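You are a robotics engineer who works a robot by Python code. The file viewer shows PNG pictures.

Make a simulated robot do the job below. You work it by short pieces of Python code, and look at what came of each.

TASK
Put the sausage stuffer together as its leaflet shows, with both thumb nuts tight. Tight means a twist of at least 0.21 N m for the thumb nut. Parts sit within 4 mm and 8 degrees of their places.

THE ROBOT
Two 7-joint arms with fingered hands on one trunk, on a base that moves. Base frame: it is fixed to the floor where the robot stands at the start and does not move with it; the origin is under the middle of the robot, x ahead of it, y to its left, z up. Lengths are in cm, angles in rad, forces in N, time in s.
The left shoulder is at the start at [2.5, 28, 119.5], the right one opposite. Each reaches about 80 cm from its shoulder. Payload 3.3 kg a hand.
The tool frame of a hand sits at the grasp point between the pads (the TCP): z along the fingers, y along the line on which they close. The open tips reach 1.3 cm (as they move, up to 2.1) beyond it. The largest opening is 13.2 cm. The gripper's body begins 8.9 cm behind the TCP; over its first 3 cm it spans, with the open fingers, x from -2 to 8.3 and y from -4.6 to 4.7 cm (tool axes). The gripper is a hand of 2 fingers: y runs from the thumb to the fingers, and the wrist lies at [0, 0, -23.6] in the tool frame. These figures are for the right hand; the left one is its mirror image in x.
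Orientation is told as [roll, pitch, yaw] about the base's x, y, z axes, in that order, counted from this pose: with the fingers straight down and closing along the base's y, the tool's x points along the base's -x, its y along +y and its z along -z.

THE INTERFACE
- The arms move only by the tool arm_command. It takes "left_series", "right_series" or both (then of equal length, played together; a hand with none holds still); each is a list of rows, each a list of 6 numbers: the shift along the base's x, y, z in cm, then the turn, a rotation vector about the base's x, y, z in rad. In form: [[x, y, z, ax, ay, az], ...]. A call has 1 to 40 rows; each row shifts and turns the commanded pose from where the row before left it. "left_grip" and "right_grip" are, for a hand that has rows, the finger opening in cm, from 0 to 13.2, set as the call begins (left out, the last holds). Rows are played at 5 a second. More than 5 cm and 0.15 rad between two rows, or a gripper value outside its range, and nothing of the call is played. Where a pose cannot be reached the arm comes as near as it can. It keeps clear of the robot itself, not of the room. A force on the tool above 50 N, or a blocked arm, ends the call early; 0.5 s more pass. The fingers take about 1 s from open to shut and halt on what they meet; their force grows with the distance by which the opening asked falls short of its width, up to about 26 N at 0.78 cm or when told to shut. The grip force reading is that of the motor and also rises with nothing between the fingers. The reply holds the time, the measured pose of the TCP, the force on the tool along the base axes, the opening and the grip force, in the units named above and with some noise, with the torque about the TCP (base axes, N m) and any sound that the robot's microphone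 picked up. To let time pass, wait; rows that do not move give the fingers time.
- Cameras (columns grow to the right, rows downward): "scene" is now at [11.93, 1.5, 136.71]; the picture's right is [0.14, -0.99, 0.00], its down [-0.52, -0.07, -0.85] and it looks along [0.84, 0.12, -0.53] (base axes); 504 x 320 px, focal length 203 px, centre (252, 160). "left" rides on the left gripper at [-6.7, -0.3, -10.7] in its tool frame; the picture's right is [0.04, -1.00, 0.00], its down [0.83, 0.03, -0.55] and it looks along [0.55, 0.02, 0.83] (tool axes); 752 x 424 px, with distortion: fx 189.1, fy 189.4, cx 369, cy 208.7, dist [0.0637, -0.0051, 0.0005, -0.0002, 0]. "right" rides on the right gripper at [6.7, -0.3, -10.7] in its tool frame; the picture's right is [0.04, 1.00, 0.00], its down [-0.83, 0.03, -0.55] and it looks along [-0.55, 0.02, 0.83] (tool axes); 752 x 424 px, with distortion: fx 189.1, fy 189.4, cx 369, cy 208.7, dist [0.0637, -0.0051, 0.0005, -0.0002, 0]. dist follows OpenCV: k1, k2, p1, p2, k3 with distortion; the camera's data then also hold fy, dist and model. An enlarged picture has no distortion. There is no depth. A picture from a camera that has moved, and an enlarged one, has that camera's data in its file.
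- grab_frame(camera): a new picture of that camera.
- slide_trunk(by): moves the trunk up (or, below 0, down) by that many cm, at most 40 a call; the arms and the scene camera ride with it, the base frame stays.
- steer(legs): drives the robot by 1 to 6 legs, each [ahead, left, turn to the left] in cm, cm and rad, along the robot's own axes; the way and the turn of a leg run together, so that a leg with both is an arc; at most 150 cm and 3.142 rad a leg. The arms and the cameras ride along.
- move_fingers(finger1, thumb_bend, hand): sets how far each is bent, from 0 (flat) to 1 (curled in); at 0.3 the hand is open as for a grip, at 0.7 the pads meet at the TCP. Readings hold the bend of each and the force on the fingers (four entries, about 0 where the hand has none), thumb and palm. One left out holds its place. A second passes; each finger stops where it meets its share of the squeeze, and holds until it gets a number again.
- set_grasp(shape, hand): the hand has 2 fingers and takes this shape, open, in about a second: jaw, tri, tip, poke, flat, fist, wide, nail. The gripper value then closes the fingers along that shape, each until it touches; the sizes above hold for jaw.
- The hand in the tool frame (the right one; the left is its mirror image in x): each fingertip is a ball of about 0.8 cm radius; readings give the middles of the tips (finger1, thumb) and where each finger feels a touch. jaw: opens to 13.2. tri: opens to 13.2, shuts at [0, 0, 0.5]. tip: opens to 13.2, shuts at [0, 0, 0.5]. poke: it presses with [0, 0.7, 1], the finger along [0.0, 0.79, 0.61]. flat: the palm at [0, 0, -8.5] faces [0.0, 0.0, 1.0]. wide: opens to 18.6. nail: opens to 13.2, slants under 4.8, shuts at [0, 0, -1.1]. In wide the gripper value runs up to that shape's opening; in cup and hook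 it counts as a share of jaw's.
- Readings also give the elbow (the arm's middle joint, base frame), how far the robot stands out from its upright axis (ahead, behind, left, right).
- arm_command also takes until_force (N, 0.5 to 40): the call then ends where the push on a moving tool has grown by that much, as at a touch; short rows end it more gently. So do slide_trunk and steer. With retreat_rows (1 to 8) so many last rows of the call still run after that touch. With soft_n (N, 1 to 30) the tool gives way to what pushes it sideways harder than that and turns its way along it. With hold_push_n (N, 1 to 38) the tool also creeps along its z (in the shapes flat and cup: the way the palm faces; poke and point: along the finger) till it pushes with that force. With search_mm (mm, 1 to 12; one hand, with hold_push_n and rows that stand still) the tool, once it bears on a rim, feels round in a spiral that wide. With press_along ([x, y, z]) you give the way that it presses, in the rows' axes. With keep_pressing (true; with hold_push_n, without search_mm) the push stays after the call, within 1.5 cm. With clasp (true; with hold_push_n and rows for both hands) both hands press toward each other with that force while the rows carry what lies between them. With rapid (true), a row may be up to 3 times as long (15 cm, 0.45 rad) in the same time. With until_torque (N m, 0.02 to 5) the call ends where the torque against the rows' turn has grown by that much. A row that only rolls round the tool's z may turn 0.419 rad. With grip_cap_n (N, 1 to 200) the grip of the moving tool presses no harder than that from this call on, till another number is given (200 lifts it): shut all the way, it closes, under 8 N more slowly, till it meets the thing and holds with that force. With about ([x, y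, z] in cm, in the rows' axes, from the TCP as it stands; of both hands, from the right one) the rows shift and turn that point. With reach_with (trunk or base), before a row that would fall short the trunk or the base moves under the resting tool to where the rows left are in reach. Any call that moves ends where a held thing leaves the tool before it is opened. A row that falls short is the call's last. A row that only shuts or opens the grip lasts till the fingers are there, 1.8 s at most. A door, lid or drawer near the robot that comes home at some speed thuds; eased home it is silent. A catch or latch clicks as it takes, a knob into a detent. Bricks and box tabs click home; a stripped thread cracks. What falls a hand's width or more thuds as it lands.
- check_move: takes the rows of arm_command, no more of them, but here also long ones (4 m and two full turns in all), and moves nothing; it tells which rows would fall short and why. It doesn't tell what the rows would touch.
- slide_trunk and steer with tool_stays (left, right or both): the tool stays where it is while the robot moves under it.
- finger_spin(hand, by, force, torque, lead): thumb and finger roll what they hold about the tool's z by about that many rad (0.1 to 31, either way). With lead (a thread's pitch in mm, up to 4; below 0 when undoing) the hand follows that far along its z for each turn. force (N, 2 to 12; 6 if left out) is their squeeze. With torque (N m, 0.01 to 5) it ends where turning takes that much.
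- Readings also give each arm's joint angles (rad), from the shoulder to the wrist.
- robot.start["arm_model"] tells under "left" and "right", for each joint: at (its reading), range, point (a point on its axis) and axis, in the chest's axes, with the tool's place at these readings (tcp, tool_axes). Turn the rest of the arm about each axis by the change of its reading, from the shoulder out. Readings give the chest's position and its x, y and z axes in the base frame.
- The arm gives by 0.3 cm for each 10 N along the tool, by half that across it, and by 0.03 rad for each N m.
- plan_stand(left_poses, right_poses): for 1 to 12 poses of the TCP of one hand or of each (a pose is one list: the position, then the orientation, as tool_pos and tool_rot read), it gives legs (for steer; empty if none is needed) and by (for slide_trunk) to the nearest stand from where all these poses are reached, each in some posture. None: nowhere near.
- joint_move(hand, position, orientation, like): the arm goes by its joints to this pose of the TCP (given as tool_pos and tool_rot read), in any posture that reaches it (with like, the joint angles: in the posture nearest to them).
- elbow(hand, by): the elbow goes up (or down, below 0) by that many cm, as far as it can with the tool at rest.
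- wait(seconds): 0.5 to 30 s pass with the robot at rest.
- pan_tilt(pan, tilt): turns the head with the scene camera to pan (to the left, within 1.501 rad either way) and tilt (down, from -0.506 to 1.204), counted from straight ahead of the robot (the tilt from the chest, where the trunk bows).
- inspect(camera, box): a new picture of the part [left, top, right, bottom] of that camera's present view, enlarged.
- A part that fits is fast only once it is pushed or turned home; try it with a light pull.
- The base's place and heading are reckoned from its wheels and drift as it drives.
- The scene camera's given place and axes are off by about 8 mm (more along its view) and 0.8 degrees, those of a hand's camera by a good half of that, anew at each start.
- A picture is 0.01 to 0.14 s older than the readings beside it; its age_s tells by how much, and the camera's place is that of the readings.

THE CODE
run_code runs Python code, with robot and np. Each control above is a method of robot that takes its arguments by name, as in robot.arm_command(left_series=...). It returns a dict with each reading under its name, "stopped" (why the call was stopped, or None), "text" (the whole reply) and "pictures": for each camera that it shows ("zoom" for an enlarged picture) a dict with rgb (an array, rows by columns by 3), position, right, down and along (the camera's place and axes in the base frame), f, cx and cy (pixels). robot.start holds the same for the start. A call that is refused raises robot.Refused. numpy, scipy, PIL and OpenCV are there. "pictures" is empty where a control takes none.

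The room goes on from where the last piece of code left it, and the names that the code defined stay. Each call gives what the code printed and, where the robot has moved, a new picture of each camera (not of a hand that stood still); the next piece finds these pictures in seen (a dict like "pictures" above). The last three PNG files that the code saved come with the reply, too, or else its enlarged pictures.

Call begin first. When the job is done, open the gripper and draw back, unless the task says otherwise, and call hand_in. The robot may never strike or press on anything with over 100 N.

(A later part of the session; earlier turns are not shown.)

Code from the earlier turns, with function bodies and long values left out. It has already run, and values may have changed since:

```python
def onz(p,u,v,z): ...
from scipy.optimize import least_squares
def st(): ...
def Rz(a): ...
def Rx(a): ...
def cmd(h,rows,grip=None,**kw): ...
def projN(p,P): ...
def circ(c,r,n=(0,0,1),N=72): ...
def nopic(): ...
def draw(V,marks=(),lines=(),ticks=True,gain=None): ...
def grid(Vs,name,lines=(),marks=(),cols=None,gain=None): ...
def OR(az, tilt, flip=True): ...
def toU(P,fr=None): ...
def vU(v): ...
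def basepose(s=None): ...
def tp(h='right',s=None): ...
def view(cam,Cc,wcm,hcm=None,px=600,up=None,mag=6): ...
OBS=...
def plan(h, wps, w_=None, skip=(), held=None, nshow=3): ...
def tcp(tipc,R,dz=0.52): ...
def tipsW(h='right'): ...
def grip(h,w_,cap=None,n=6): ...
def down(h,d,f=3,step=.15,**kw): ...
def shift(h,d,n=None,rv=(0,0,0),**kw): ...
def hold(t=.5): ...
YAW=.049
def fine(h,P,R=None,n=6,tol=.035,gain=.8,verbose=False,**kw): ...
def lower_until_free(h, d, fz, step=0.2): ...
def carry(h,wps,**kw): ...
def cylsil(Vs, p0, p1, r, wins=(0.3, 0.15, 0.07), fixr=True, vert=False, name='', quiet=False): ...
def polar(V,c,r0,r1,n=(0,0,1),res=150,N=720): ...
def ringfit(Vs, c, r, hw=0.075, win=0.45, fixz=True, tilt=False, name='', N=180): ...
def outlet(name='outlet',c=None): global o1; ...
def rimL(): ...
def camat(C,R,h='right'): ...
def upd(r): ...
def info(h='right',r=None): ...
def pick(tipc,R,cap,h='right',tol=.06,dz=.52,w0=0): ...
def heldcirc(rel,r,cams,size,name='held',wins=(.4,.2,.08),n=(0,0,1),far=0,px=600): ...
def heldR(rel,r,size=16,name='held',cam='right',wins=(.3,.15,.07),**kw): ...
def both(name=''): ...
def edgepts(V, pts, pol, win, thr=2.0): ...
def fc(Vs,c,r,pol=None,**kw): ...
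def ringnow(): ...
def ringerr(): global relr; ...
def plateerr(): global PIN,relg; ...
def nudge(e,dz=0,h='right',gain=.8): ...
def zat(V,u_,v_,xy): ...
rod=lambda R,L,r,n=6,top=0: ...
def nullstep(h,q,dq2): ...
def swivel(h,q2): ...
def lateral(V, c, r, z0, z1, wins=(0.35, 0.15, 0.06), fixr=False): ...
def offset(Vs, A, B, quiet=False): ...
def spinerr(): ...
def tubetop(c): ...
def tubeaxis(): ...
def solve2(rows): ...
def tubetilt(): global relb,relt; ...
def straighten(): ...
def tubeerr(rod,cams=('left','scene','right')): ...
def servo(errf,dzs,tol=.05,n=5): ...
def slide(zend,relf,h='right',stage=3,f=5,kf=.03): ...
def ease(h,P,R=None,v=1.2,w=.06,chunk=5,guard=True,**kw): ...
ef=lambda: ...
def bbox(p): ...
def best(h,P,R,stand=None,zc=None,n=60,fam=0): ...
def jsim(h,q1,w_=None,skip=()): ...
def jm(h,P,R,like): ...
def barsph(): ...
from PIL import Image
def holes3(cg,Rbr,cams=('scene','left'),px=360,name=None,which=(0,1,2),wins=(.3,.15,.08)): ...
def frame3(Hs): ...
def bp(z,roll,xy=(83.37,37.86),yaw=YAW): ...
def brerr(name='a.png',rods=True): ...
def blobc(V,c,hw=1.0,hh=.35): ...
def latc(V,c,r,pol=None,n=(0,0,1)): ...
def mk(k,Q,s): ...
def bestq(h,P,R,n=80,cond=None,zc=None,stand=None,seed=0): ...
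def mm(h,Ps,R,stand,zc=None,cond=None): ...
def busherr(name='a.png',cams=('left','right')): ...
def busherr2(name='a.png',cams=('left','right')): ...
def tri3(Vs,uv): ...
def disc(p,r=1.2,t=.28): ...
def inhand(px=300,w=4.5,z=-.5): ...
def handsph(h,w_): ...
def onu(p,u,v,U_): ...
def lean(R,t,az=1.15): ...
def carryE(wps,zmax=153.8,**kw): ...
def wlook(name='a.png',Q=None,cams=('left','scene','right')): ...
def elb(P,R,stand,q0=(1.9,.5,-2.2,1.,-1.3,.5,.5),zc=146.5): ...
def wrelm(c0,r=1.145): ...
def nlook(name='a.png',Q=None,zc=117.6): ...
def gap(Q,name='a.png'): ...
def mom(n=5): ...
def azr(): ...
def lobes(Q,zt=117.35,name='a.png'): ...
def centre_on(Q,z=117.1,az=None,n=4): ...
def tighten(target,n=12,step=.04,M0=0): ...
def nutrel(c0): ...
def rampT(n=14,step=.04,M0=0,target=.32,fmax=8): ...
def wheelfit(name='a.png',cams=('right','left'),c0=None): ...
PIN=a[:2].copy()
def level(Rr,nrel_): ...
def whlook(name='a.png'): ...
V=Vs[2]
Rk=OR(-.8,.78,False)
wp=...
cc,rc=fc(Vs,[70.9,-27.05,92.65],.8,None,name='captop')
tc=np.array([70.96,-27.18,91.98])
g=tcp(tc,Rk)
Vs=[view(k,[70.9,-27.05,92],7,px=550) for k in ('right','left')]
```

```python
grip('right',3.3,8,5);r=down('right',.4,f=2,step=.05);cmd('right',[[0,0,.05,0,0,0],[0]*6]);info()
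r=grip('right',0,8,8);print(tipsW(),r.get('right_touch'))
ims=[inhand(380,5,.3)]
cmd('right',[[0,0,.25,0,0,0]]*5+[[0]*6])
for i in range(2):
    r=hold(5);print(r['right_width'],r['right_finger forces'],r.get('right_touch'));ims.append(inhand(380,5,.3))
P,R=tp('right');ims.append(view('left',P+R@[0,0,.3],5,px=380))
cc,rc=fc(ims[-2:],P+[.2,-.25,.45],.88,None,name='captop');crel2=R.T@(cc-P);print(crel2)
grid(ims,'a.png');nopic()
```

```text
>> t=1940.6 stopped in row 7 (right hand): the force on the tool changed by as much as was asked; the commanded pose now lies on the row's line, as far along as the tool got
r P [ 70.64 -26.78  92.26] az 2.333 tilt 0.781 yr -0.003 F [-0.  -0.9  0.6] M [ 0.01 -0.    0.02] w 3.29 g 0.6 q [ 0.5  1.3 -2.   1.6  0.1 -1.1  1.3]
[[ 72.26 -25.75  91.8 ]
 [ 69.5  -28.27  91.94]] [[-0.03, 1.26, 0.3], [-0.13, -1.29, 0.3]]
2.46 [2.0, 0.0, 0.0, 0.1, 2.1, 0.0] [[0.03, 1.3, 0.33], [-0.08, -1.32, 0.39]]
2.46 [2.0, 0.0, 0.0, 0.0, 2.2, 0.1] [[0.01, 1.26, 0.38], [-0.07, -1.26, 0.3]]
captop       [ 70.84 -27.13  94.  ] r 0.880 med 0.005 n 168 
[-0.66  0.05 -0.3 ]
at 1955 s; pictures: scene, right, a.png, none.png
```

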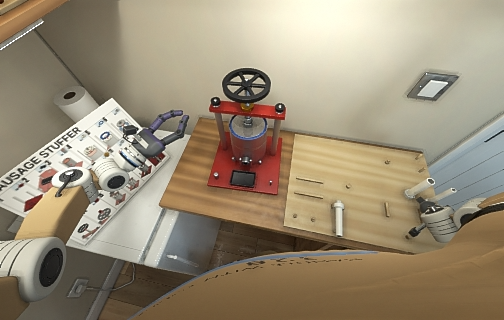

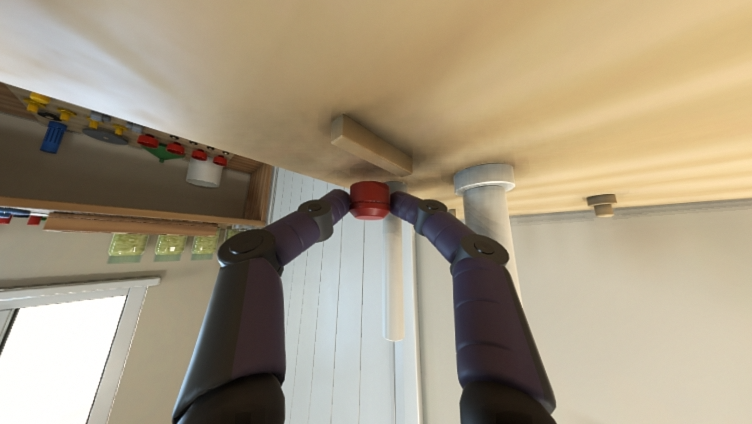

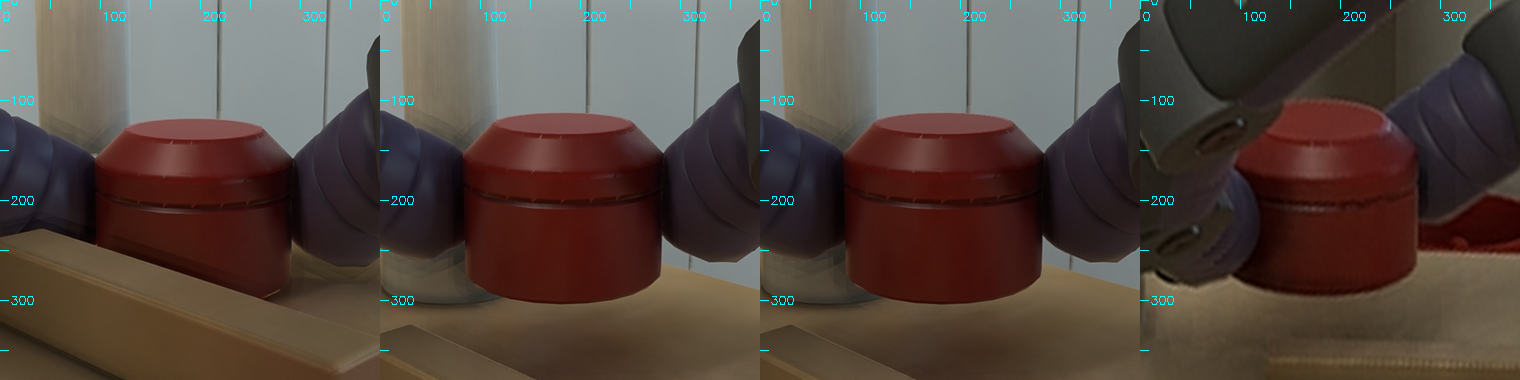

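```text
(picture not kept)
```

```python
info()
r=grip('right',0,10,8);info();print(r['right_finger forces'],r.get('right_touch'))
ims=[inhand(380,5,.3)];r=hold(6);print(r['right_width'],r['right_finger forces'],r.get('right_touch'));ims.append(inhand(380,5,.3))
grid(ims,'a.png');nopic()
```

```text
r P [ 70.63 -26.98  93.33] az 2.333 tilt 0.781 yr -0.003 F [-0.2 -0.3 -1.1] M [ 0.02 -0.01  0.  ] w 2.46 g 3.8 q [ 0.5  1.3 -2.   1.6  0.2 -1.1  1.3]
r P [ 70.63 -26.98  93.33] az 2.333 tilt 0.781 yr -0.003 F [ 0.3  0.2 -0.2] M [ 0.02  0.02 -0.02] w 2.43 g 4.1 q [ 0.5  1.3 -2.   1.6  0.2 -1.1  1.3]
[3.2, 0.0, 0.1, 0.0, 3.0, 0.0] [[0.03, 1.22, 0.32], [-0.09, -1.28, 0.25]]
2.43 [3.1, 0.0, 0.0, 0.0, 3.1, 0.0] [[-0.04, 1.16, 0.31], [-0.14, -1.4, 0.3]]
at 1962 s; pictures: scene, a.png, none.png
```

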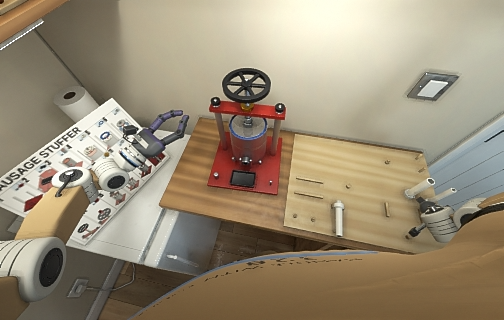

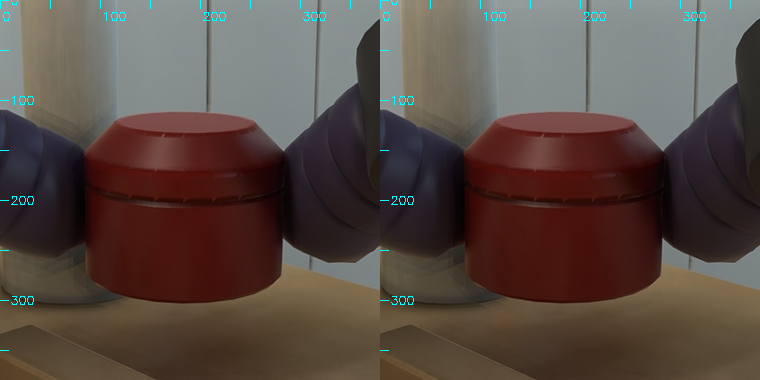

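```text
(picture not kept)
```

```python
P,R=tp('right');Rt=OR(1.6,.78,False);Pt=np.r_[PIN,127.9]-Rt@crel2
for k in list(OBS):
    if k=='cap': OBS.pop(k)
wp=[(P+[-1,1,3],Rk),([69,-18,101],OR(-.5,.7,False)),([74,-10,106],OR(.1,.6,False)),([78,0,111],OR(1.0,.65,False)),([81,12,121],OR(1.4,.8,False)),([83,24,127.6],OR(1.6,.85,False)),(Pt,Rt)]
plan('right',wp+[(Pt-[0,0,1.7],Rt)],w_=2.4,nshow=2,skip=('table',))
ok=carry('right',wp,v=1.2,w=.05);print(toU(st()['right_elbow']))
def caperr(name='a.png'):
    P,R=tp('right');c=P+R@crel2
    Vs=[view(k,np.r_[PIN,126],5,px=500) for k in ('left','right','scene')]
    e=offset(Vs[:2],(c,1.28,c[2]-1.9,c[2]-1.55),(np.r_[PIN,0],.5,124.65,125.1))
    grid(Vs,name);nopic();return e,Vs
e,Vs=caperr()
```

```text
-> [ 69.62 -25.98  96.33] margin 0.73 [-0.   1.4 -1.5  1.8  0.3 -1.1  1. ] stick6-tip 1.6; stick5-tip 1.9
 -> [ 69. -18. 101.] margin 0.41 [-0.2  1.5 -1.4  2.1  1.  -1.1  0.2] nozB-j2 2.9; stick6-tip 4.2
 -> [ 74. -10. 106.] margin 0.28 [-0.1  1.8 -1.3  2.2  0.5 -0.7  0.2] nozB-tip 5.5; nozS-tip 9.2
 -> [ 78.   0. 111.] margin 0.29 [ 0.1  1.8 -1.   2.1  0.   0.  -0.3] nozB-j2 9.2; shelf-elbow 10.6
 -> [ 81.  12. 121.] margin 0.46 [ 0.4  1.5 -0.5  1.9 -0.8  0.3 -0.4] shelf-j5 10.2; wall-j1 10.6
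 -> [ 83.   24.  127.6] margin 0.47 [ 1.5  1.2 -1.3  1.7 -1.   0.4 -0.4] shelf-j5 4.7; wheelA-tip 6.7
 -> [ 83.62  37.48 127.23] margin 0.52 [ 1.6  0.7 -1.5  1.4 -0.9  0.3 -0.3] spindleA-tip 1.1; wheelA-tip 1.9
 -> [ 83.62  37.48 125.53] margin 0.55 [ 1.6  0.7 -1.5  1.4 -0.9  0.2 -0.3] wheelA-tip 0.2; spindleA-tip 0.2
  check: every row is in reach
r P [ 83.55  37.52 127.33] az -1.541 tilt 0.784 yr -0.003 F [ 1.  -0.8  0.3] M [-0.01 -0.01  0.02] w 2.24 g 4.0 q [ 1.4  0.7 -1.1  1.4 -1.2  0.1 -0.4]
[ 72.72  -0.48 143.15]
need [0.1  0.07]  left 0.126 (r 1.29 0.48) right -0.104 (r 1.29 0.50)
at 1997 s; pictures: scene, right, a.png, none.png
```

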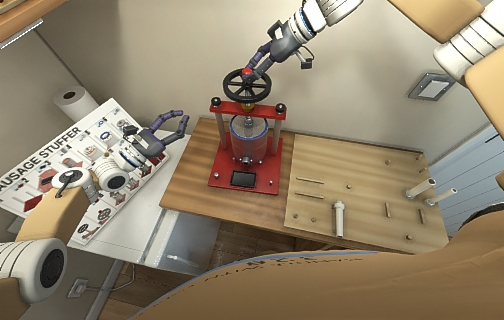

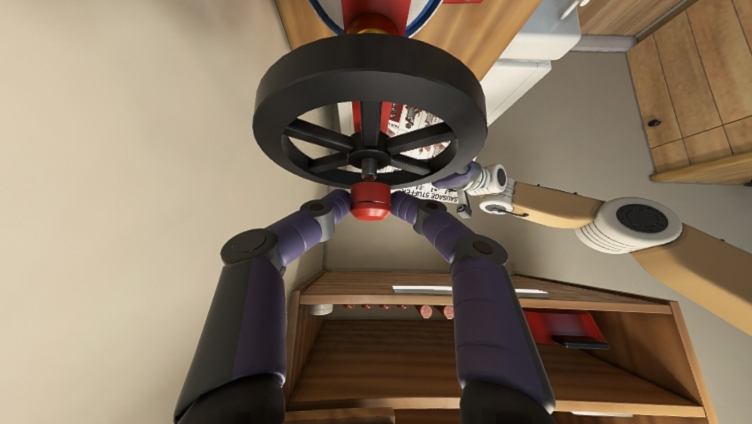

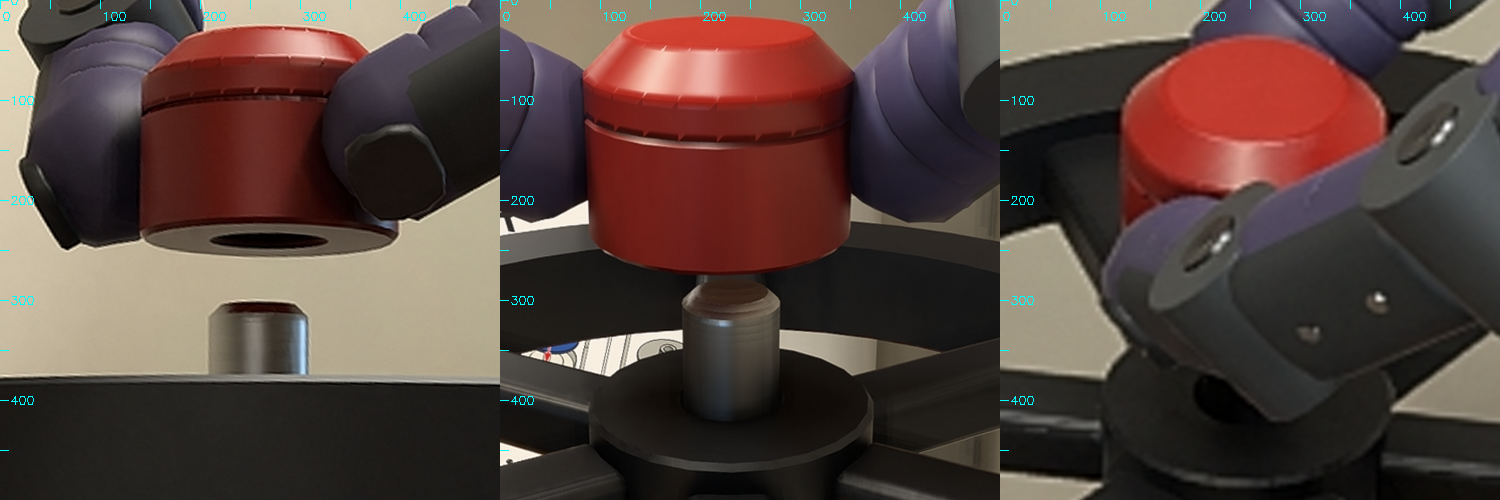

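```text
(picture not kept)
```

```python
nudge(e,-.3,gain=.7);e,Vs=caperr()
if np.linalg.norm(e)>.07: nudge(e,-.05,gain=.6);e,Vs=caperr()
if np.linalg.norm(e)<.11:
    r=down('right',1.7,f=2.5,step=.08);info();print(r['right_finger forces'],r.get('right_touch'))
Vs=[view(k,np.r_[PIN,125],5,px=500) for k in ('left','right','scene')];grid(Vs,'b.png');nopic()
```

```text
need [0.09 0.04]  left 0.098 (r 1.29 0.48) right -0.093 (r 1.31 0.50)
need [0.07 0.01]  left 0.056 (r 1.29 0.48) right -0.066 (r 1.29 0.50)
  >> t=2003.9 stopped in row 22 (right hand): the force on the tool changed by as much as was asked; the commanded pose now lies on the row's line, as far along as the tool got
r P [ 83.46  37.66 125.36] az -1.538 tilt 0.783 yr 0.009 F [-0.1  1.3  1.8] M [ 0.04  0.03 -0.02] w 2.30 g 6.4 q [ 1.4  0.7 -1.1  1.4 -1.2  0.1 -0.4]
[4.4, 0.1, 0.0, 0.1, 4.6, 0.0] [[-0.06, 1.15, 0.38], [-0.1, -1.14, 0.36]]
at 2004 s; pictures: scene, right, a.png, b.png, none.png
```

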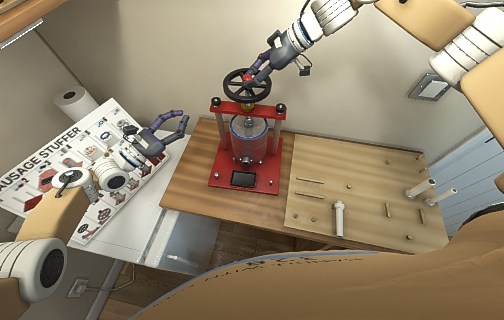

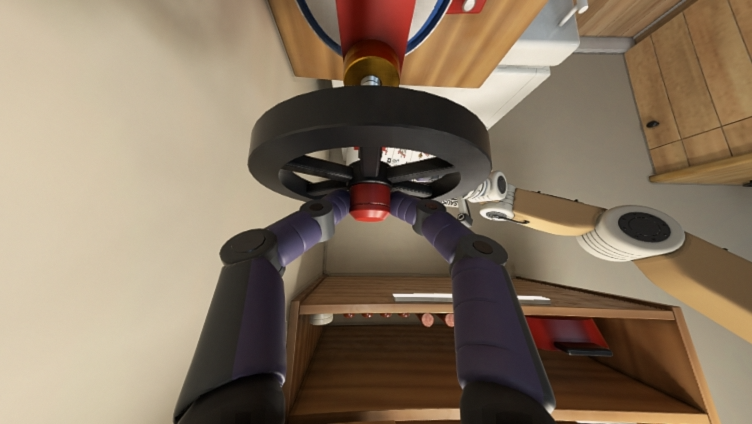

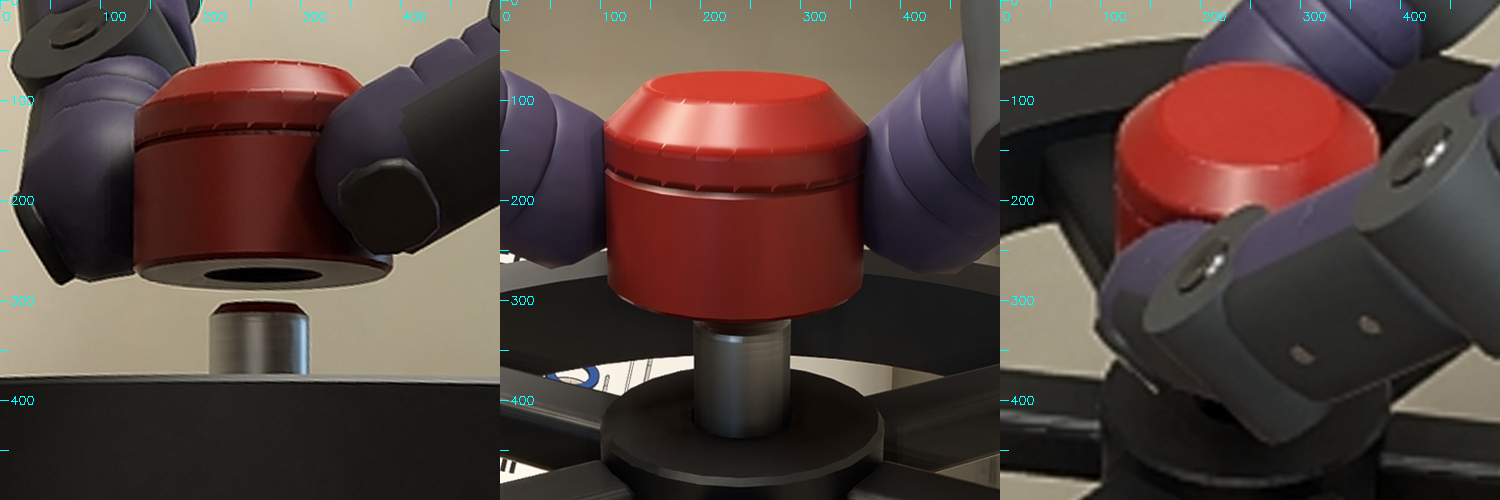

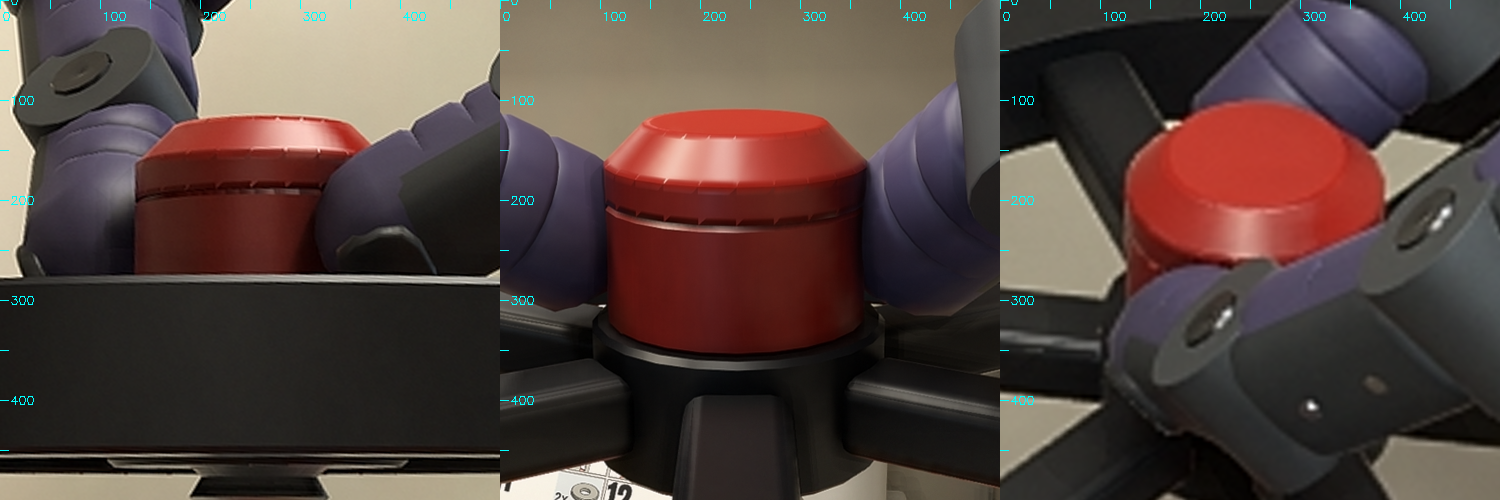

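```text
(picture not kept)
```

```python
grip('right',3.6,8,5);shift('right',[0,0,2.6],n=5);grip('right',0,4,6)
P,R=tp('right')
Vs=[view(k,np.r_[PIN,126],6,px=450) for k in ('left','right','scene')]
ct,rc=fc(Vs[1:],np.r_[PIN,126.2],.88,None,name='captop')
fine('right',tcp(ct+[0,0,1.5],R),R,n=3,tol=.06)
r=down('right',1.0,f=2.5,step=.08);info()
Vs2=[view(k,np.r_[PIN,126],6,px=450) for k in ('left','right','scene')];grid(Vs+Vs2,'a.png',cols=3);nopic()
```

```text
>> t=2005.7 heard: snap
captop       [ 83.36  37.64 126.38] r 0.909 med 0.011 n 168 
  >> t=2014.6 stopped in row 10 (right hand): the force on the tool changed by as much as was asked; the commanded pose now lies on the row's line, as far along as the tool got
r P [ 83.36  37.34 127.51] az -1.542 tilt 0.782 yr 0.006 F [-0.3 -0.1  2. ] M [ 0.08 -0.02 -0.05] w 0.00 g 4.1 q [ 1.4  0.7 -1.1  1.4 -1.2  0.1 -0.4]
at 2015 s; pictures: scene, right, a.png, none.png
```

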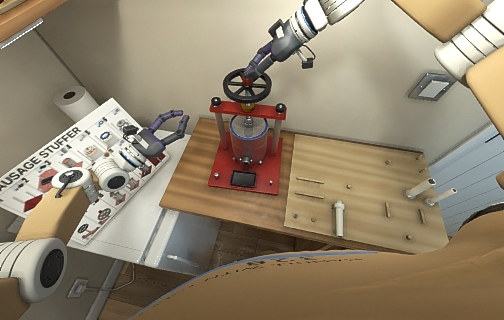

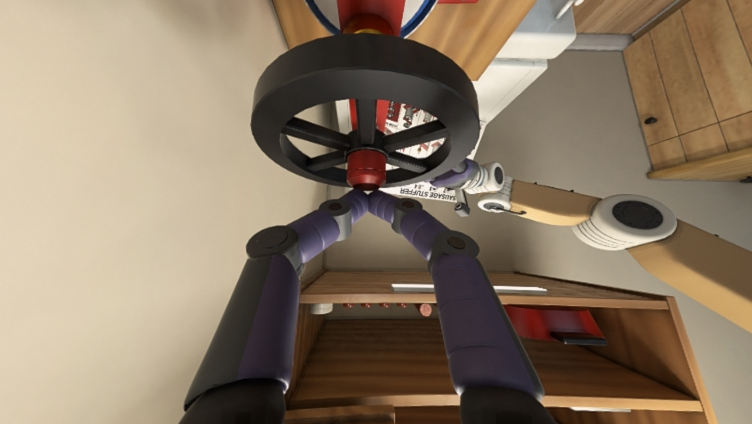

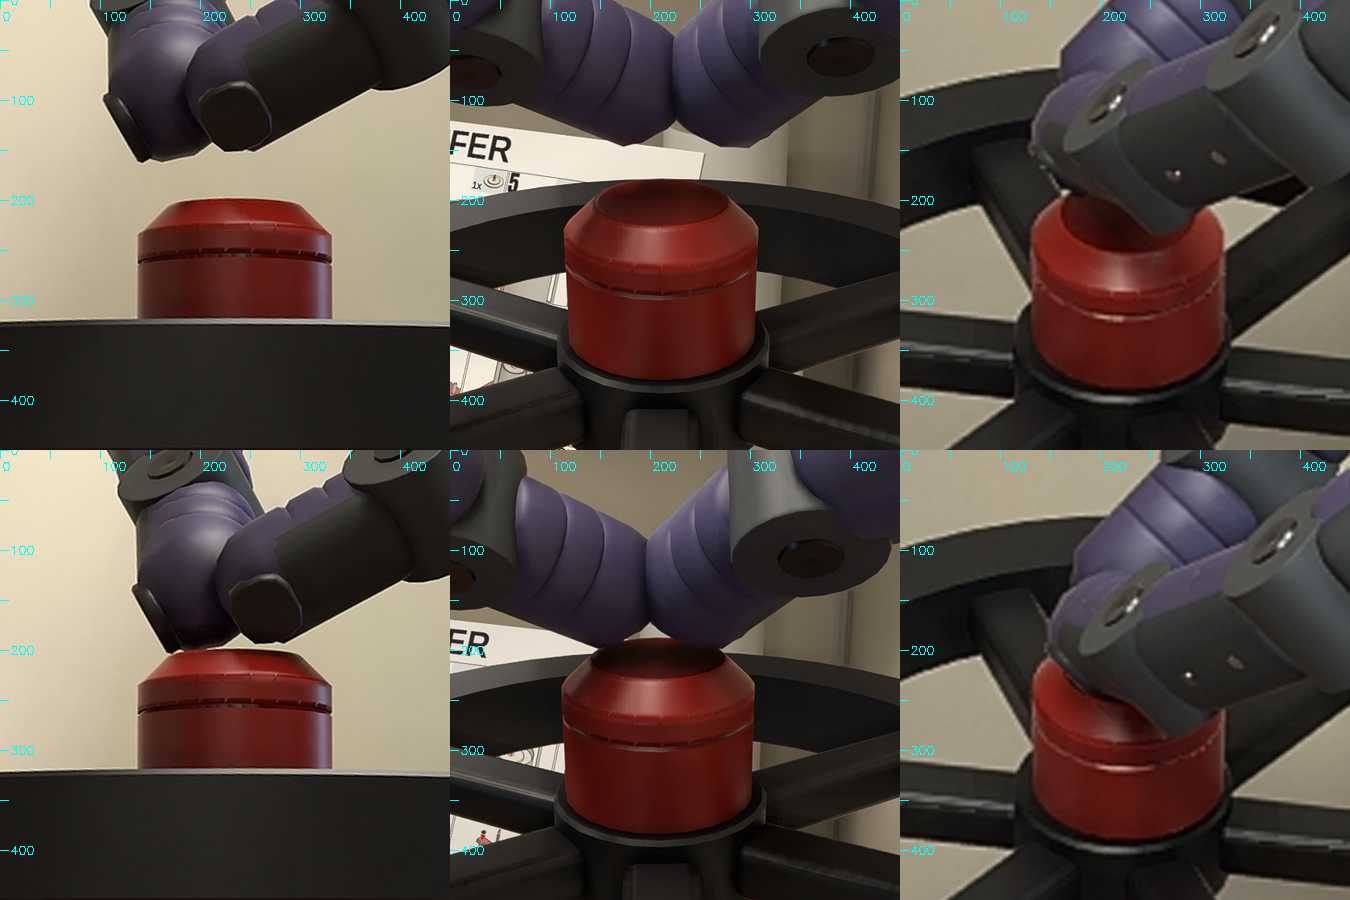

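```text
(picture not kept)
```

```python
z0=tp('right')[0][2]
for i in range(5):
    r=cmd('right',[[0,0,-.05,0,0,0]]+[[0]*6]*3);F=vU(r['right_mean force']);print('z %.2f'%tp('right')[0][2],F.round(1))
    if F[2]>8: break
shift('right',[0,0,.9],n=3);grip('right',3.8,8,5)
V0=view('left',np.r_[PIN,125],5,px=450)
P,R=tp('right')
fine('right',np.r_[83.52,37.5,126.6],R,n=2,tol=.08,until_force=3);fine('right',np.r_[83.52,37.5,125.5],R,n=3,tol=.06,until_force=3)
r=grip('right',0,12,8);info();print(r['right_finger forces'],r.get('right_touch'))
for i in range(5):
    r=cmd('right',[[0,0,.05,0,0,0]]+[[0]*6]*3);F=vU(r['right_mean force']);print('z %.2f'%tp('right')[0][2],F.round(1))
    if F[2]<-2.2: break
V1=view('left',np.r_[PIN,125],5,px=450);V2=view('right',np.r_[PIN,125],5,px=450);grid([V0,V1,V2],'a.png');nopic()
```

```text
z 127.49 [1.1 0.2 2.3]
z 127.49 [ 1.  -0.4  2. ]
z 127.48 [0.5 0.5 3.6]
z 127.48 [ 0.8 -0.6  3.9]
z 127.47 [0.5 0.1 5.4]
r P [ 83.49  37.54 125.52] az -1.540 tilt 0.781 yr 0.008 F [ 1.8 -0.1  0. ] M [-0.   -0.02  0.02] w 2.25 g 12.4 q [ 1.4  0.7 -1.1  1.4 -1.2  0.1 -0.4]
[10.0, 0.0, 0.0, 0.0, 10.9, 0.0] [[0.0, 1.19, 0.32], [-0.04, -1.34, 0.22]]
z 125.52 [1.  1.  0.1]
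z 125.54 [ 0.5  1.3 -1.2]
z 125.56 [ 0.5  0.4 -2. ]
z 125.61 [ 0.2 -0.2 -4.2]
at 2033 s; pictures: scene, right, a.png, none.png
```

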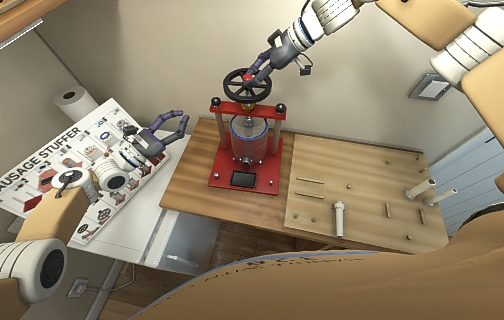

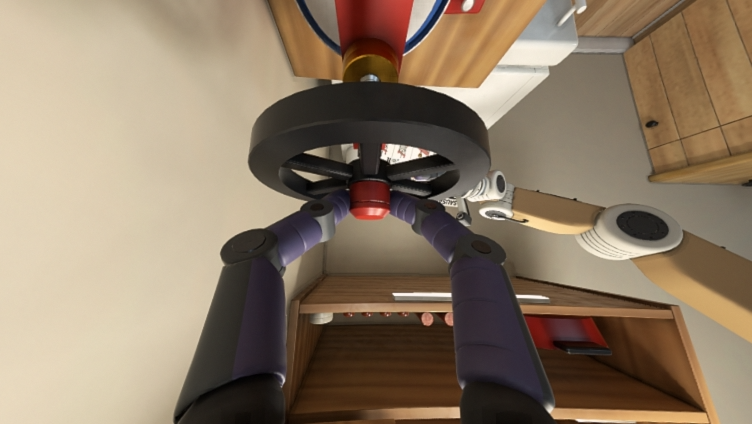

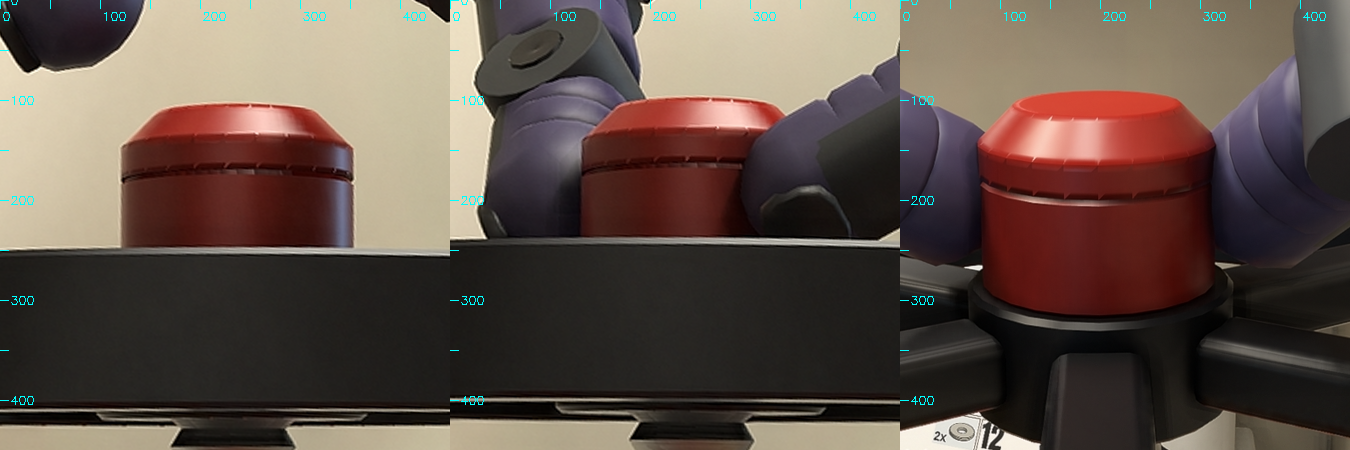

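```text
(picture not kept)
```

```python
r=down('right',.4,f=6,step=.05);info();grip('right',4.2,10,5)
P,R=tp('right');OBS['capA']=(83.5,37.75,1.3,126.3)
carry('right',[(P+[0,-.6,1.6],R),(P+[0,-11,2.0],OR(1.6,.85,False)),([79,12,119],OR(1.4,.8,False))],v=1.3,until_force=4)
Vs=[view('scene',[63.5,3,92.6],16,9,px=800),view('left',[63.5,3,92.6],16,9,px=800),view('scene',[73,37.3,95],16,9,px=800),view('left',[73,37.3,95],16,9,px=800)]
grid(Vs,'a.png',cols=2);nopic()
```

```text
r P [ 83.59  37.45 125.47] az -1.540 tilt 0.785 yr 0.006 F [ 0.7 -0.5  3.3] M [0.01 0.03 0.  ] w 2.15 g 11.7 q [ 1.4  0.7 -1.1  1.4 -1.2  0.1 -0.4]
r P [ 79.11  11.93 118.9 ] az -1.745 tilt 0.799 yr 0.001 F [ 0.4 -0.6  0.3] M [-0.02  0.    0.02] w 4.37 g 0.1 q [ 0.7  1.6 -1.   2.  -0.6  0.3 -0.4]
at 2053 s; pictures: scene, right, a.png, none.png
```

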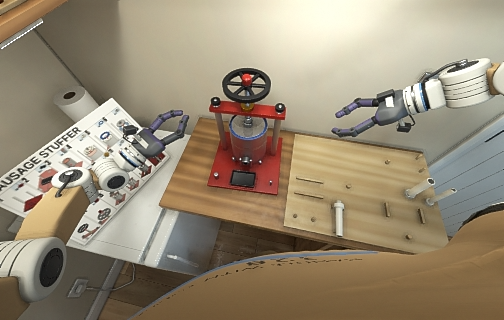

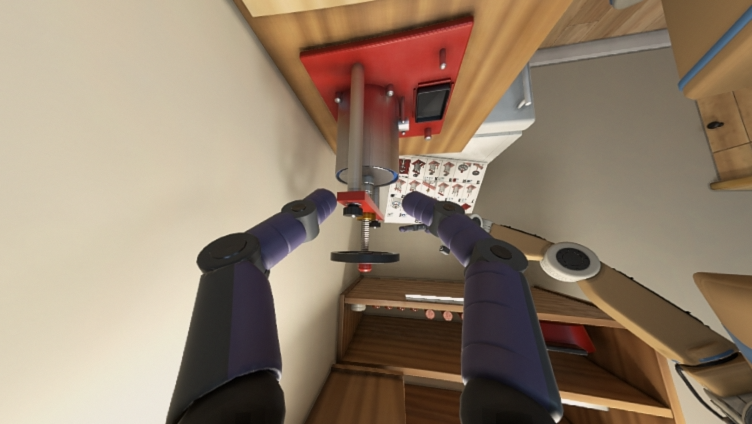

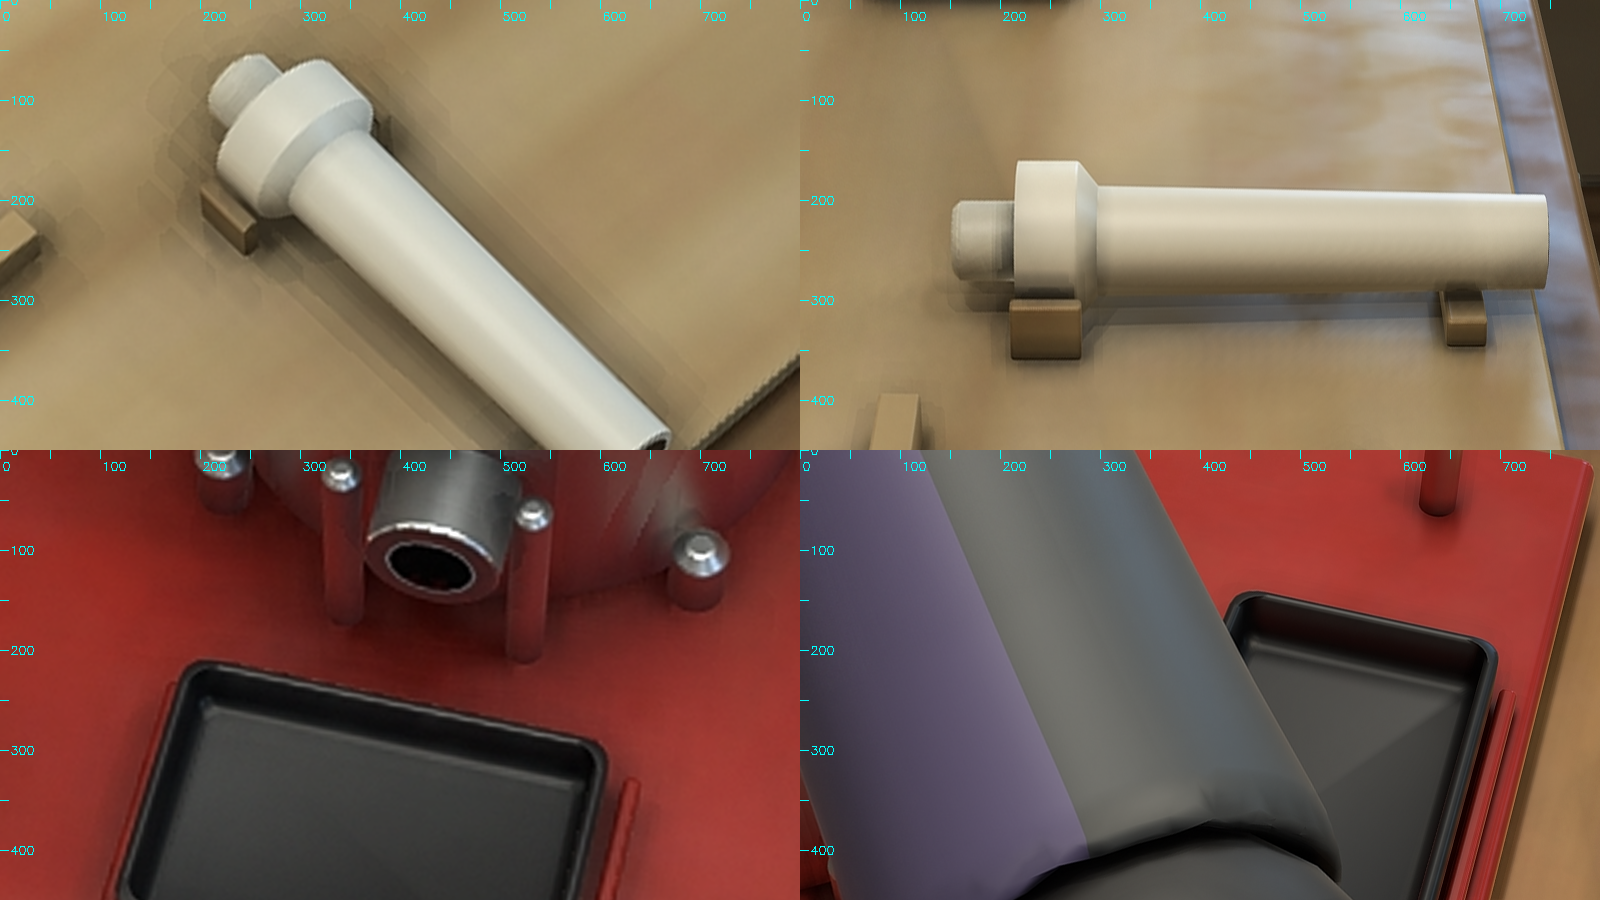

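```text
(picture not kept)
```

```python
r=robot.inspect(camera='right',box=[388,158,486,226]);Image.fromarray(r['pictures']['zoom']['rgb'][::-1,::-1]).save('b.png')
r=robot.inspect(camera='scene',box=[10,100,160,240]);Image.fromarray(r['pictures']['zoom']['rgb']).save('a.png')
import os;print([f for f in os.listdir('.') if f.endswith('png')])
for stand in (tuple(basepose()),(27.7,25.7,.22),(26.4,28,.9),(22,22,.5),(22,24,.7)):
    out=[]
    for tl in (.35,.5,.65):
        a=mm('right',[[64.3,3,92.9],[64.3,3,99]],OR(0,tl,False),stand);b=mm('right',[[69.5,37.1,96.7],[72,37.2,96.7]],OR(YAW,tl,False),stand)
        out.append('t%.2f pick %.2f place %.2f q2 %.1f'%(tl,a[0],b[0],b[1][1]))
    print(np.round(stand,2),' | '.join(out))
```

```text
['leaf_a.png', 'u0.png', 'leaf.png', 'a.png', 'c.png', 'scene.png', 'leaf_b.png', 'none.png', 'left.png', 'o.png', 'b.png', 'right.png']
[28.79 25.83  0.5 ] t0.35 pick 0.22 place -1.00 q2 -0.4 | t0.50 pick 0.23 place -1.00 q2 -0.4 | t0.65 pick 0.27 place -1.00 q2 -0.4
[27.7  25.7   0.22] t0.35 pick 0.37 place -1.00 q2 -0.4 | t0.50 pick 0.39 place -1.00 q2 -0.4 | t0.65 pick 0.41 place -1.00 q2 -0.4
[26.4 28.   0.9] t0.35 pick 0.20 place 0.16 q2 0.5 | t0.50 pick 0.15 place 0.06 q2 0.3 | t0.65 pick 0.07 place -1.00 q2 -0.4
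[22.  22.   0.5] t0.35 pick 0.39 place -1.00 q2 -0.4 | t0.50 pick 0.36 place -1.00 q2 -0.4 | t0.65 pick 0.39 place -1.00 q2 -0.4
[22.  24.   0.7] t0.35 pick 0.27 place 0.37 q2 0.2 | t0.50 pick 0.25 place 0.44 q2 0.2 | t0.65 pick 0.30 place -1.00 q2 -0.4
at 2053 s; pictures: b.png, a.png
```

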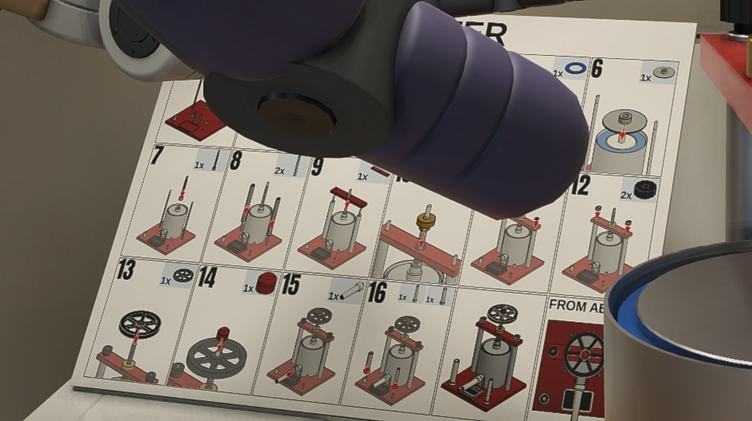

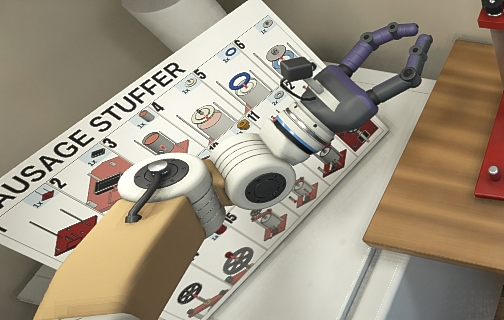

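```python
for stand in (tuple(basepose()),(25.3,23.9,.5),(22,22,.5)):
  print(np.round(stand,2))
  for tl in (.2,.35,.5):
    a=mm('right',[[64.3,3,92.9],[64.3,3,98]],OR(0,tl,False),stand);out=['t%.2f pick %.2f'%(tl,a[0])]
    for ro in (.3,.55,.8):
        b=mm('right',[[69.5,37,96.7],[72,37,96.7]],Rz(YAW)@Rx(ro)@OR(0,tl,False),stand);out.append('roll %.2f %.2f %s'%(ro,b[0],b[1].round(1)))
    print('  ',' | '.join(out))
```

```text
[28.79 25.83  0.5 ]
   t0.20 pick 0.30 | roll 0.30 0.57 [ 1.   0.3 -1.6  1.4 -0.9 -0.7  1.3] | roll 0.55 0.92 [ 0.9  0.5 -1.5  1.5 -0.5 -0.5  1. ] | roll 0.80 0.95 [ 0.4  0.6 -1.1  1.6 -0.3 -0.4  0.5]
   t0.35 pick 0.25 | roll 0.30 0.70 [ 0.6  0.3 -1.1  1.5 -0.8 -1.1  0.8] | roll 0.55 0.87 [ 0.5  0.5 -1.2  1.6 -0.3 -0.9  0.6] | roll 0.80 0.90 [ 0.6  0.6 -1.5  1.6  0.1 -0.5  0.6]
   t0.50 pick 0.27 | roll 0.30 0.72 [ 0.6  0.3 -1.3  1.6 -0.3 -1.2  0.7] | roll 0.55 0.86 [ 0.7  0.5 -1.6  1.7  0.1 -1.   0.6] | roll 0.80 0.91 [ 0.5  0.5 -1.6  1.6  0.4 -0.6  0.4]
[25.3 23.9  0.5]
   t0.20 pick 0.39 | roll 0.30 0.60 [ 1.   0.3 -1.6  1.2 -0.9 -0.6  1.2] | roll 0.55 0.84 [ 0.9  0.4 -1.5  1.3 -0.5 -0.4  1. ] | roll 0.80 0.94 [ 0.8  0.5 -1.5  1.3 -0.2 -0.2  0.8]
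   t0.35 pick 0.34 | roll 0.30 0.66 [ 0.9  0.3 -1.4  1.3 -0.8 -0.9  1.1] | roll 0.55 0.84 [ 0.8  0.4 -1.5  1.4 -0.4 -0.6  0.9] | roll 0.80 0.93 [ 0.7  0.5 -1.5  1.4 -0.  -0.4  0.7]
   t0.50 pick 0.32 | roll 0.30 0.66 [ 0.7  0.3 -1.3  1.4 -0.4 -1.1  0.7] | roll 0.55 0.82 [ 0.7  0.4 -1.6  1.5 -0.  -0.9  0.7] | roll 0.80 0.88 [ 0.6  0.5 -1.5  1.5  0.3 -0.6  0.5]
[22.  22.   0.5]
   t0.20 pick 0.39 | roll 0.30 0.53 [ 1.   0.1 -1.4  0.8 -0.8 -0.4  0.9] | roll 0.55 0.74 [ 1.   0.3 -1.5  1.1 -0.5 -0.3  0.9] | roll 0.80 0.85 [ 0.9  0.4 -1.6  1.1 -0.2 -0.1  0.9]
   t0.35 pick 0.44 | roll 0.30 0.58 [ 0.9  0.2 -1.4  1.  -0.7 -0.7  0.9] | roll 0.55 0.76 [ 0.9  0.4 -1.5  1.2 -0.4 -0.5  0.9] | roll 0.80 0.85 [ 0.8  0.5 -1.6  1.2 -0.  -0.3  0.9]
   t0.50 pick 0.39 | roll 0.30 0.59 [ 0.8  0.2 -1.3  1.1 -0.5 -0.9  0.7] | roll 0.55 0.75 [ 0.8  0.3 -1.5  1.3 -0.2 -0.7  0.8] | roll 0.80 0.82 [ 0.8  0.4 -1.6  1.3  0.2 -0.5  0.8]
at 2053 s; pictures: none, as the robot has not moved
```

```python
def rodfit(Vs,a,b,ra,rb,wins=(.3,.15,.07),free=None,name='rod',quiet=False):
    # outline fit of a tapered rod from a to b (lying roughly along u): frees v,z of both ends
    x=np.r_[a[1:],b[1:],0.];t=np.linspace(0,1,16)
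    def line(x,V,sg):
        A=np.r_[a[0],x[:2]];B=np.r_[b[0],x[2:4]];P=A+t[:,None]*(B-A);ax=(B-A)/np.linalg.norm(B-A);rr=(ra+t*(rb-ra)+x[4])[:,None]
        d=P-V['position'];d-=np.outer(d@ax,ax);D=np.linalg.norm(d,axis=1)[:,None];d/=D;n=np.cross(d,ax);k=rr/D
        return P+rr*(sg*n*np.sqrt(1-k*k)-d*k)
    for w_ in wins:
        obs=[(V,sg)+edgepts(V,line(x,V,sg),None,w_) for V in Vs for sg in (1,-1)];x0=x.copy()
        def f(y):
            out=[]
            for V,sg,e,nn,ok,s in obs:
                u,v=projN(V,line(y,V,sg));out.append((((np.c_[u,v]-e)*nn).sum(1)/s)[ok])
            return np.r_[np.concatenate(out),.01*(y-x0)]
        o=least_squares(f,x,loss='cauchy',f_scale=w_/5);x=o.x
    A=np.r_[a[0],x[:2]];B=np.r_[b[0],x[2:4]]
    if not quiet: print(name,A,B,'dr %.3f med %.3f n %d'%(x[4],np.median(abs(o.fun)),len(o.fun)))
    return A,B,[(V,line(x,V,sg)) for V in Vs for sg in (1,-1)]
def gridL(Vs,L,name,cols=None,extra=()):
    ims=[draw(V,(),[l for W,l in L if W is V]+list(extra)) for V in Vs];cols=cols or len(ims)
    Image.fromarray(np.vstack([np.hstack(ims[i:i+cols]) for i in range(0,len(ims),cols)])).save(name);nopic()
Rk=OR(0,.3,False);grip('right',4.4,10,3)
wp=[([72,6,108],OR(.8,.5,False)),([66,3,100],Rk),(tcp([64.2,3,96],Rk),Rk)]
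plan('right',wp+[(tcp([64.2,3,92.4],Rk),Rk)],skip=('noz',),nshow=2)
ok=carry('right',wp,v=1.6,w=.07,guard=False)
Vs=[view(k,[62.5,3,92.5],14,px=600) for k in ('right','left','scene')]
A,B,L=rodfit(Vs[:2],np.array([65.2,3,92.45]),np.array([58.8,3,92.45]),1.1,.97);gridL(Vs,L,'a.png')
```

```text
-> [ 72.   6. 108.] margin 0.16 [ 0.3  1.6 -1.1  2.4 -0.4 -0.6  0. ] shelf-forearm 12.6; wall-j1 12.9
 -> [ 66.   3. 100.] margin 0.14 [ 0.6  1.2 -1.3  2.3 -1.1 -1.   1.4] table-tip 7.9; shelf-elbow 14.3
 -> [64.05  3.   96.5 ] margin 0.25 [ 0.3  1.2 -1.3  2.2 -0.7 -1.1  1. ] table-tip 4.4; pegC-j1 16.8
 -> [64.05  3.   92.9 ] margin 0.35 [ 0.2  1.1 -1.2  2.1 -0.4 -1.1  0.7] table-tip 0.8; pegC-j1 15.4
  check: every row is in reach
r P [63.9   3.1  96.45] az 3.138 tilt 0.297 yr 0.000 F [ 0.3  0.7 -0.2] M [0.01 0.02 0.04] w 4.52 g 0.0 q [ 0.4  1.2 -1.4  2.2 -0.7 -1.1  1. ]
code260:7: RuntimeWarning: invalid value encountered in sqrt
  return P+rr*(sg*n*np.sqrt(1-k*k)-d*k)
rod [65.2   3.13 92.33] [58.8   3.23 92.28] dr 0.014 med 0.006 n 63
at 2067 s; pictures: scene, right, a.png, none.png
```

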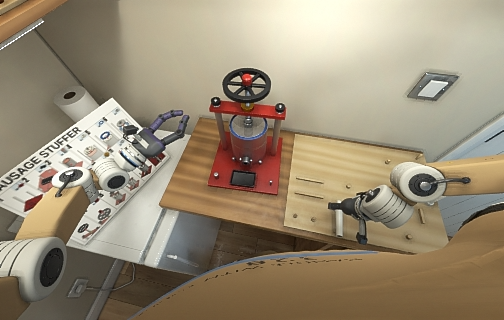

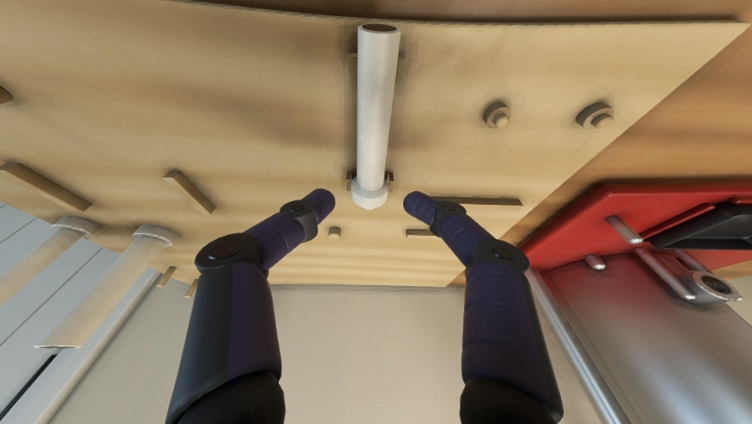

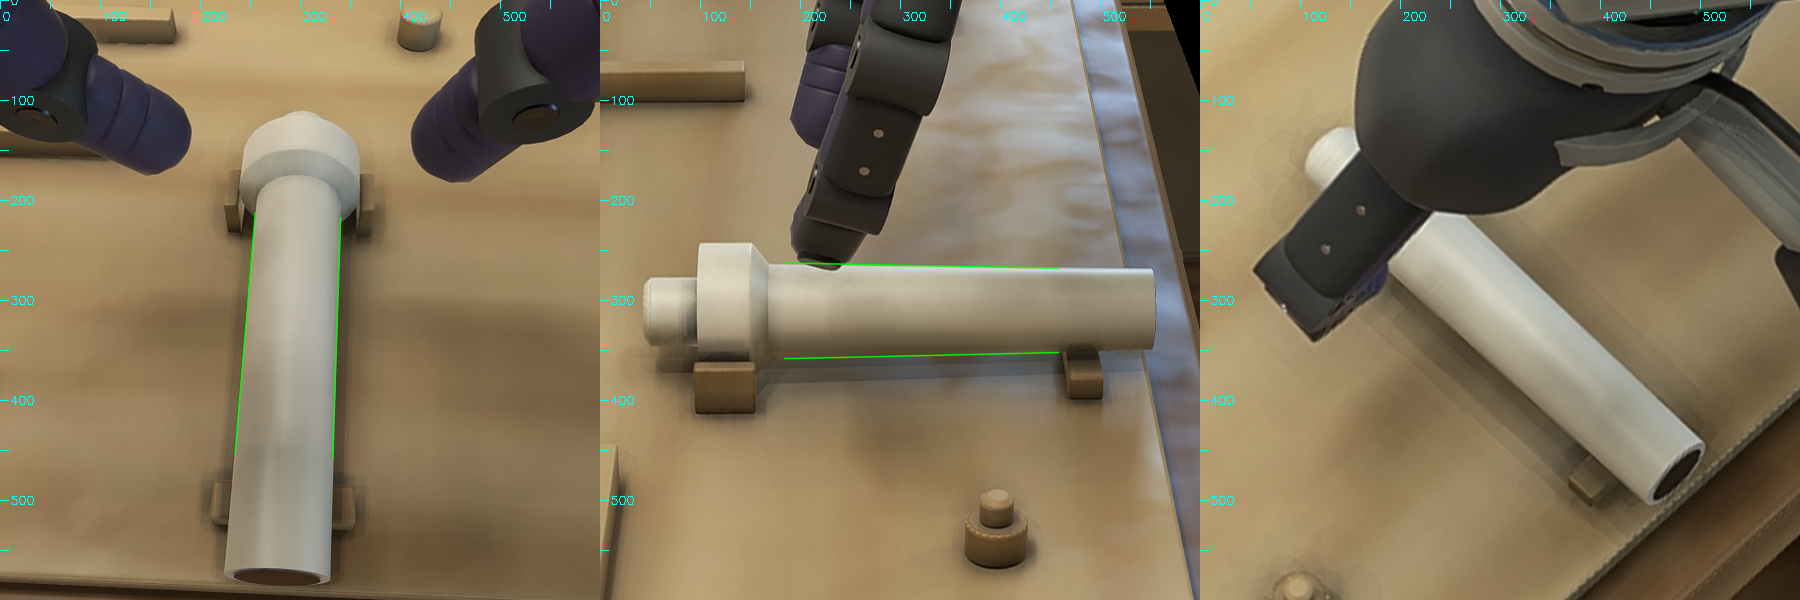

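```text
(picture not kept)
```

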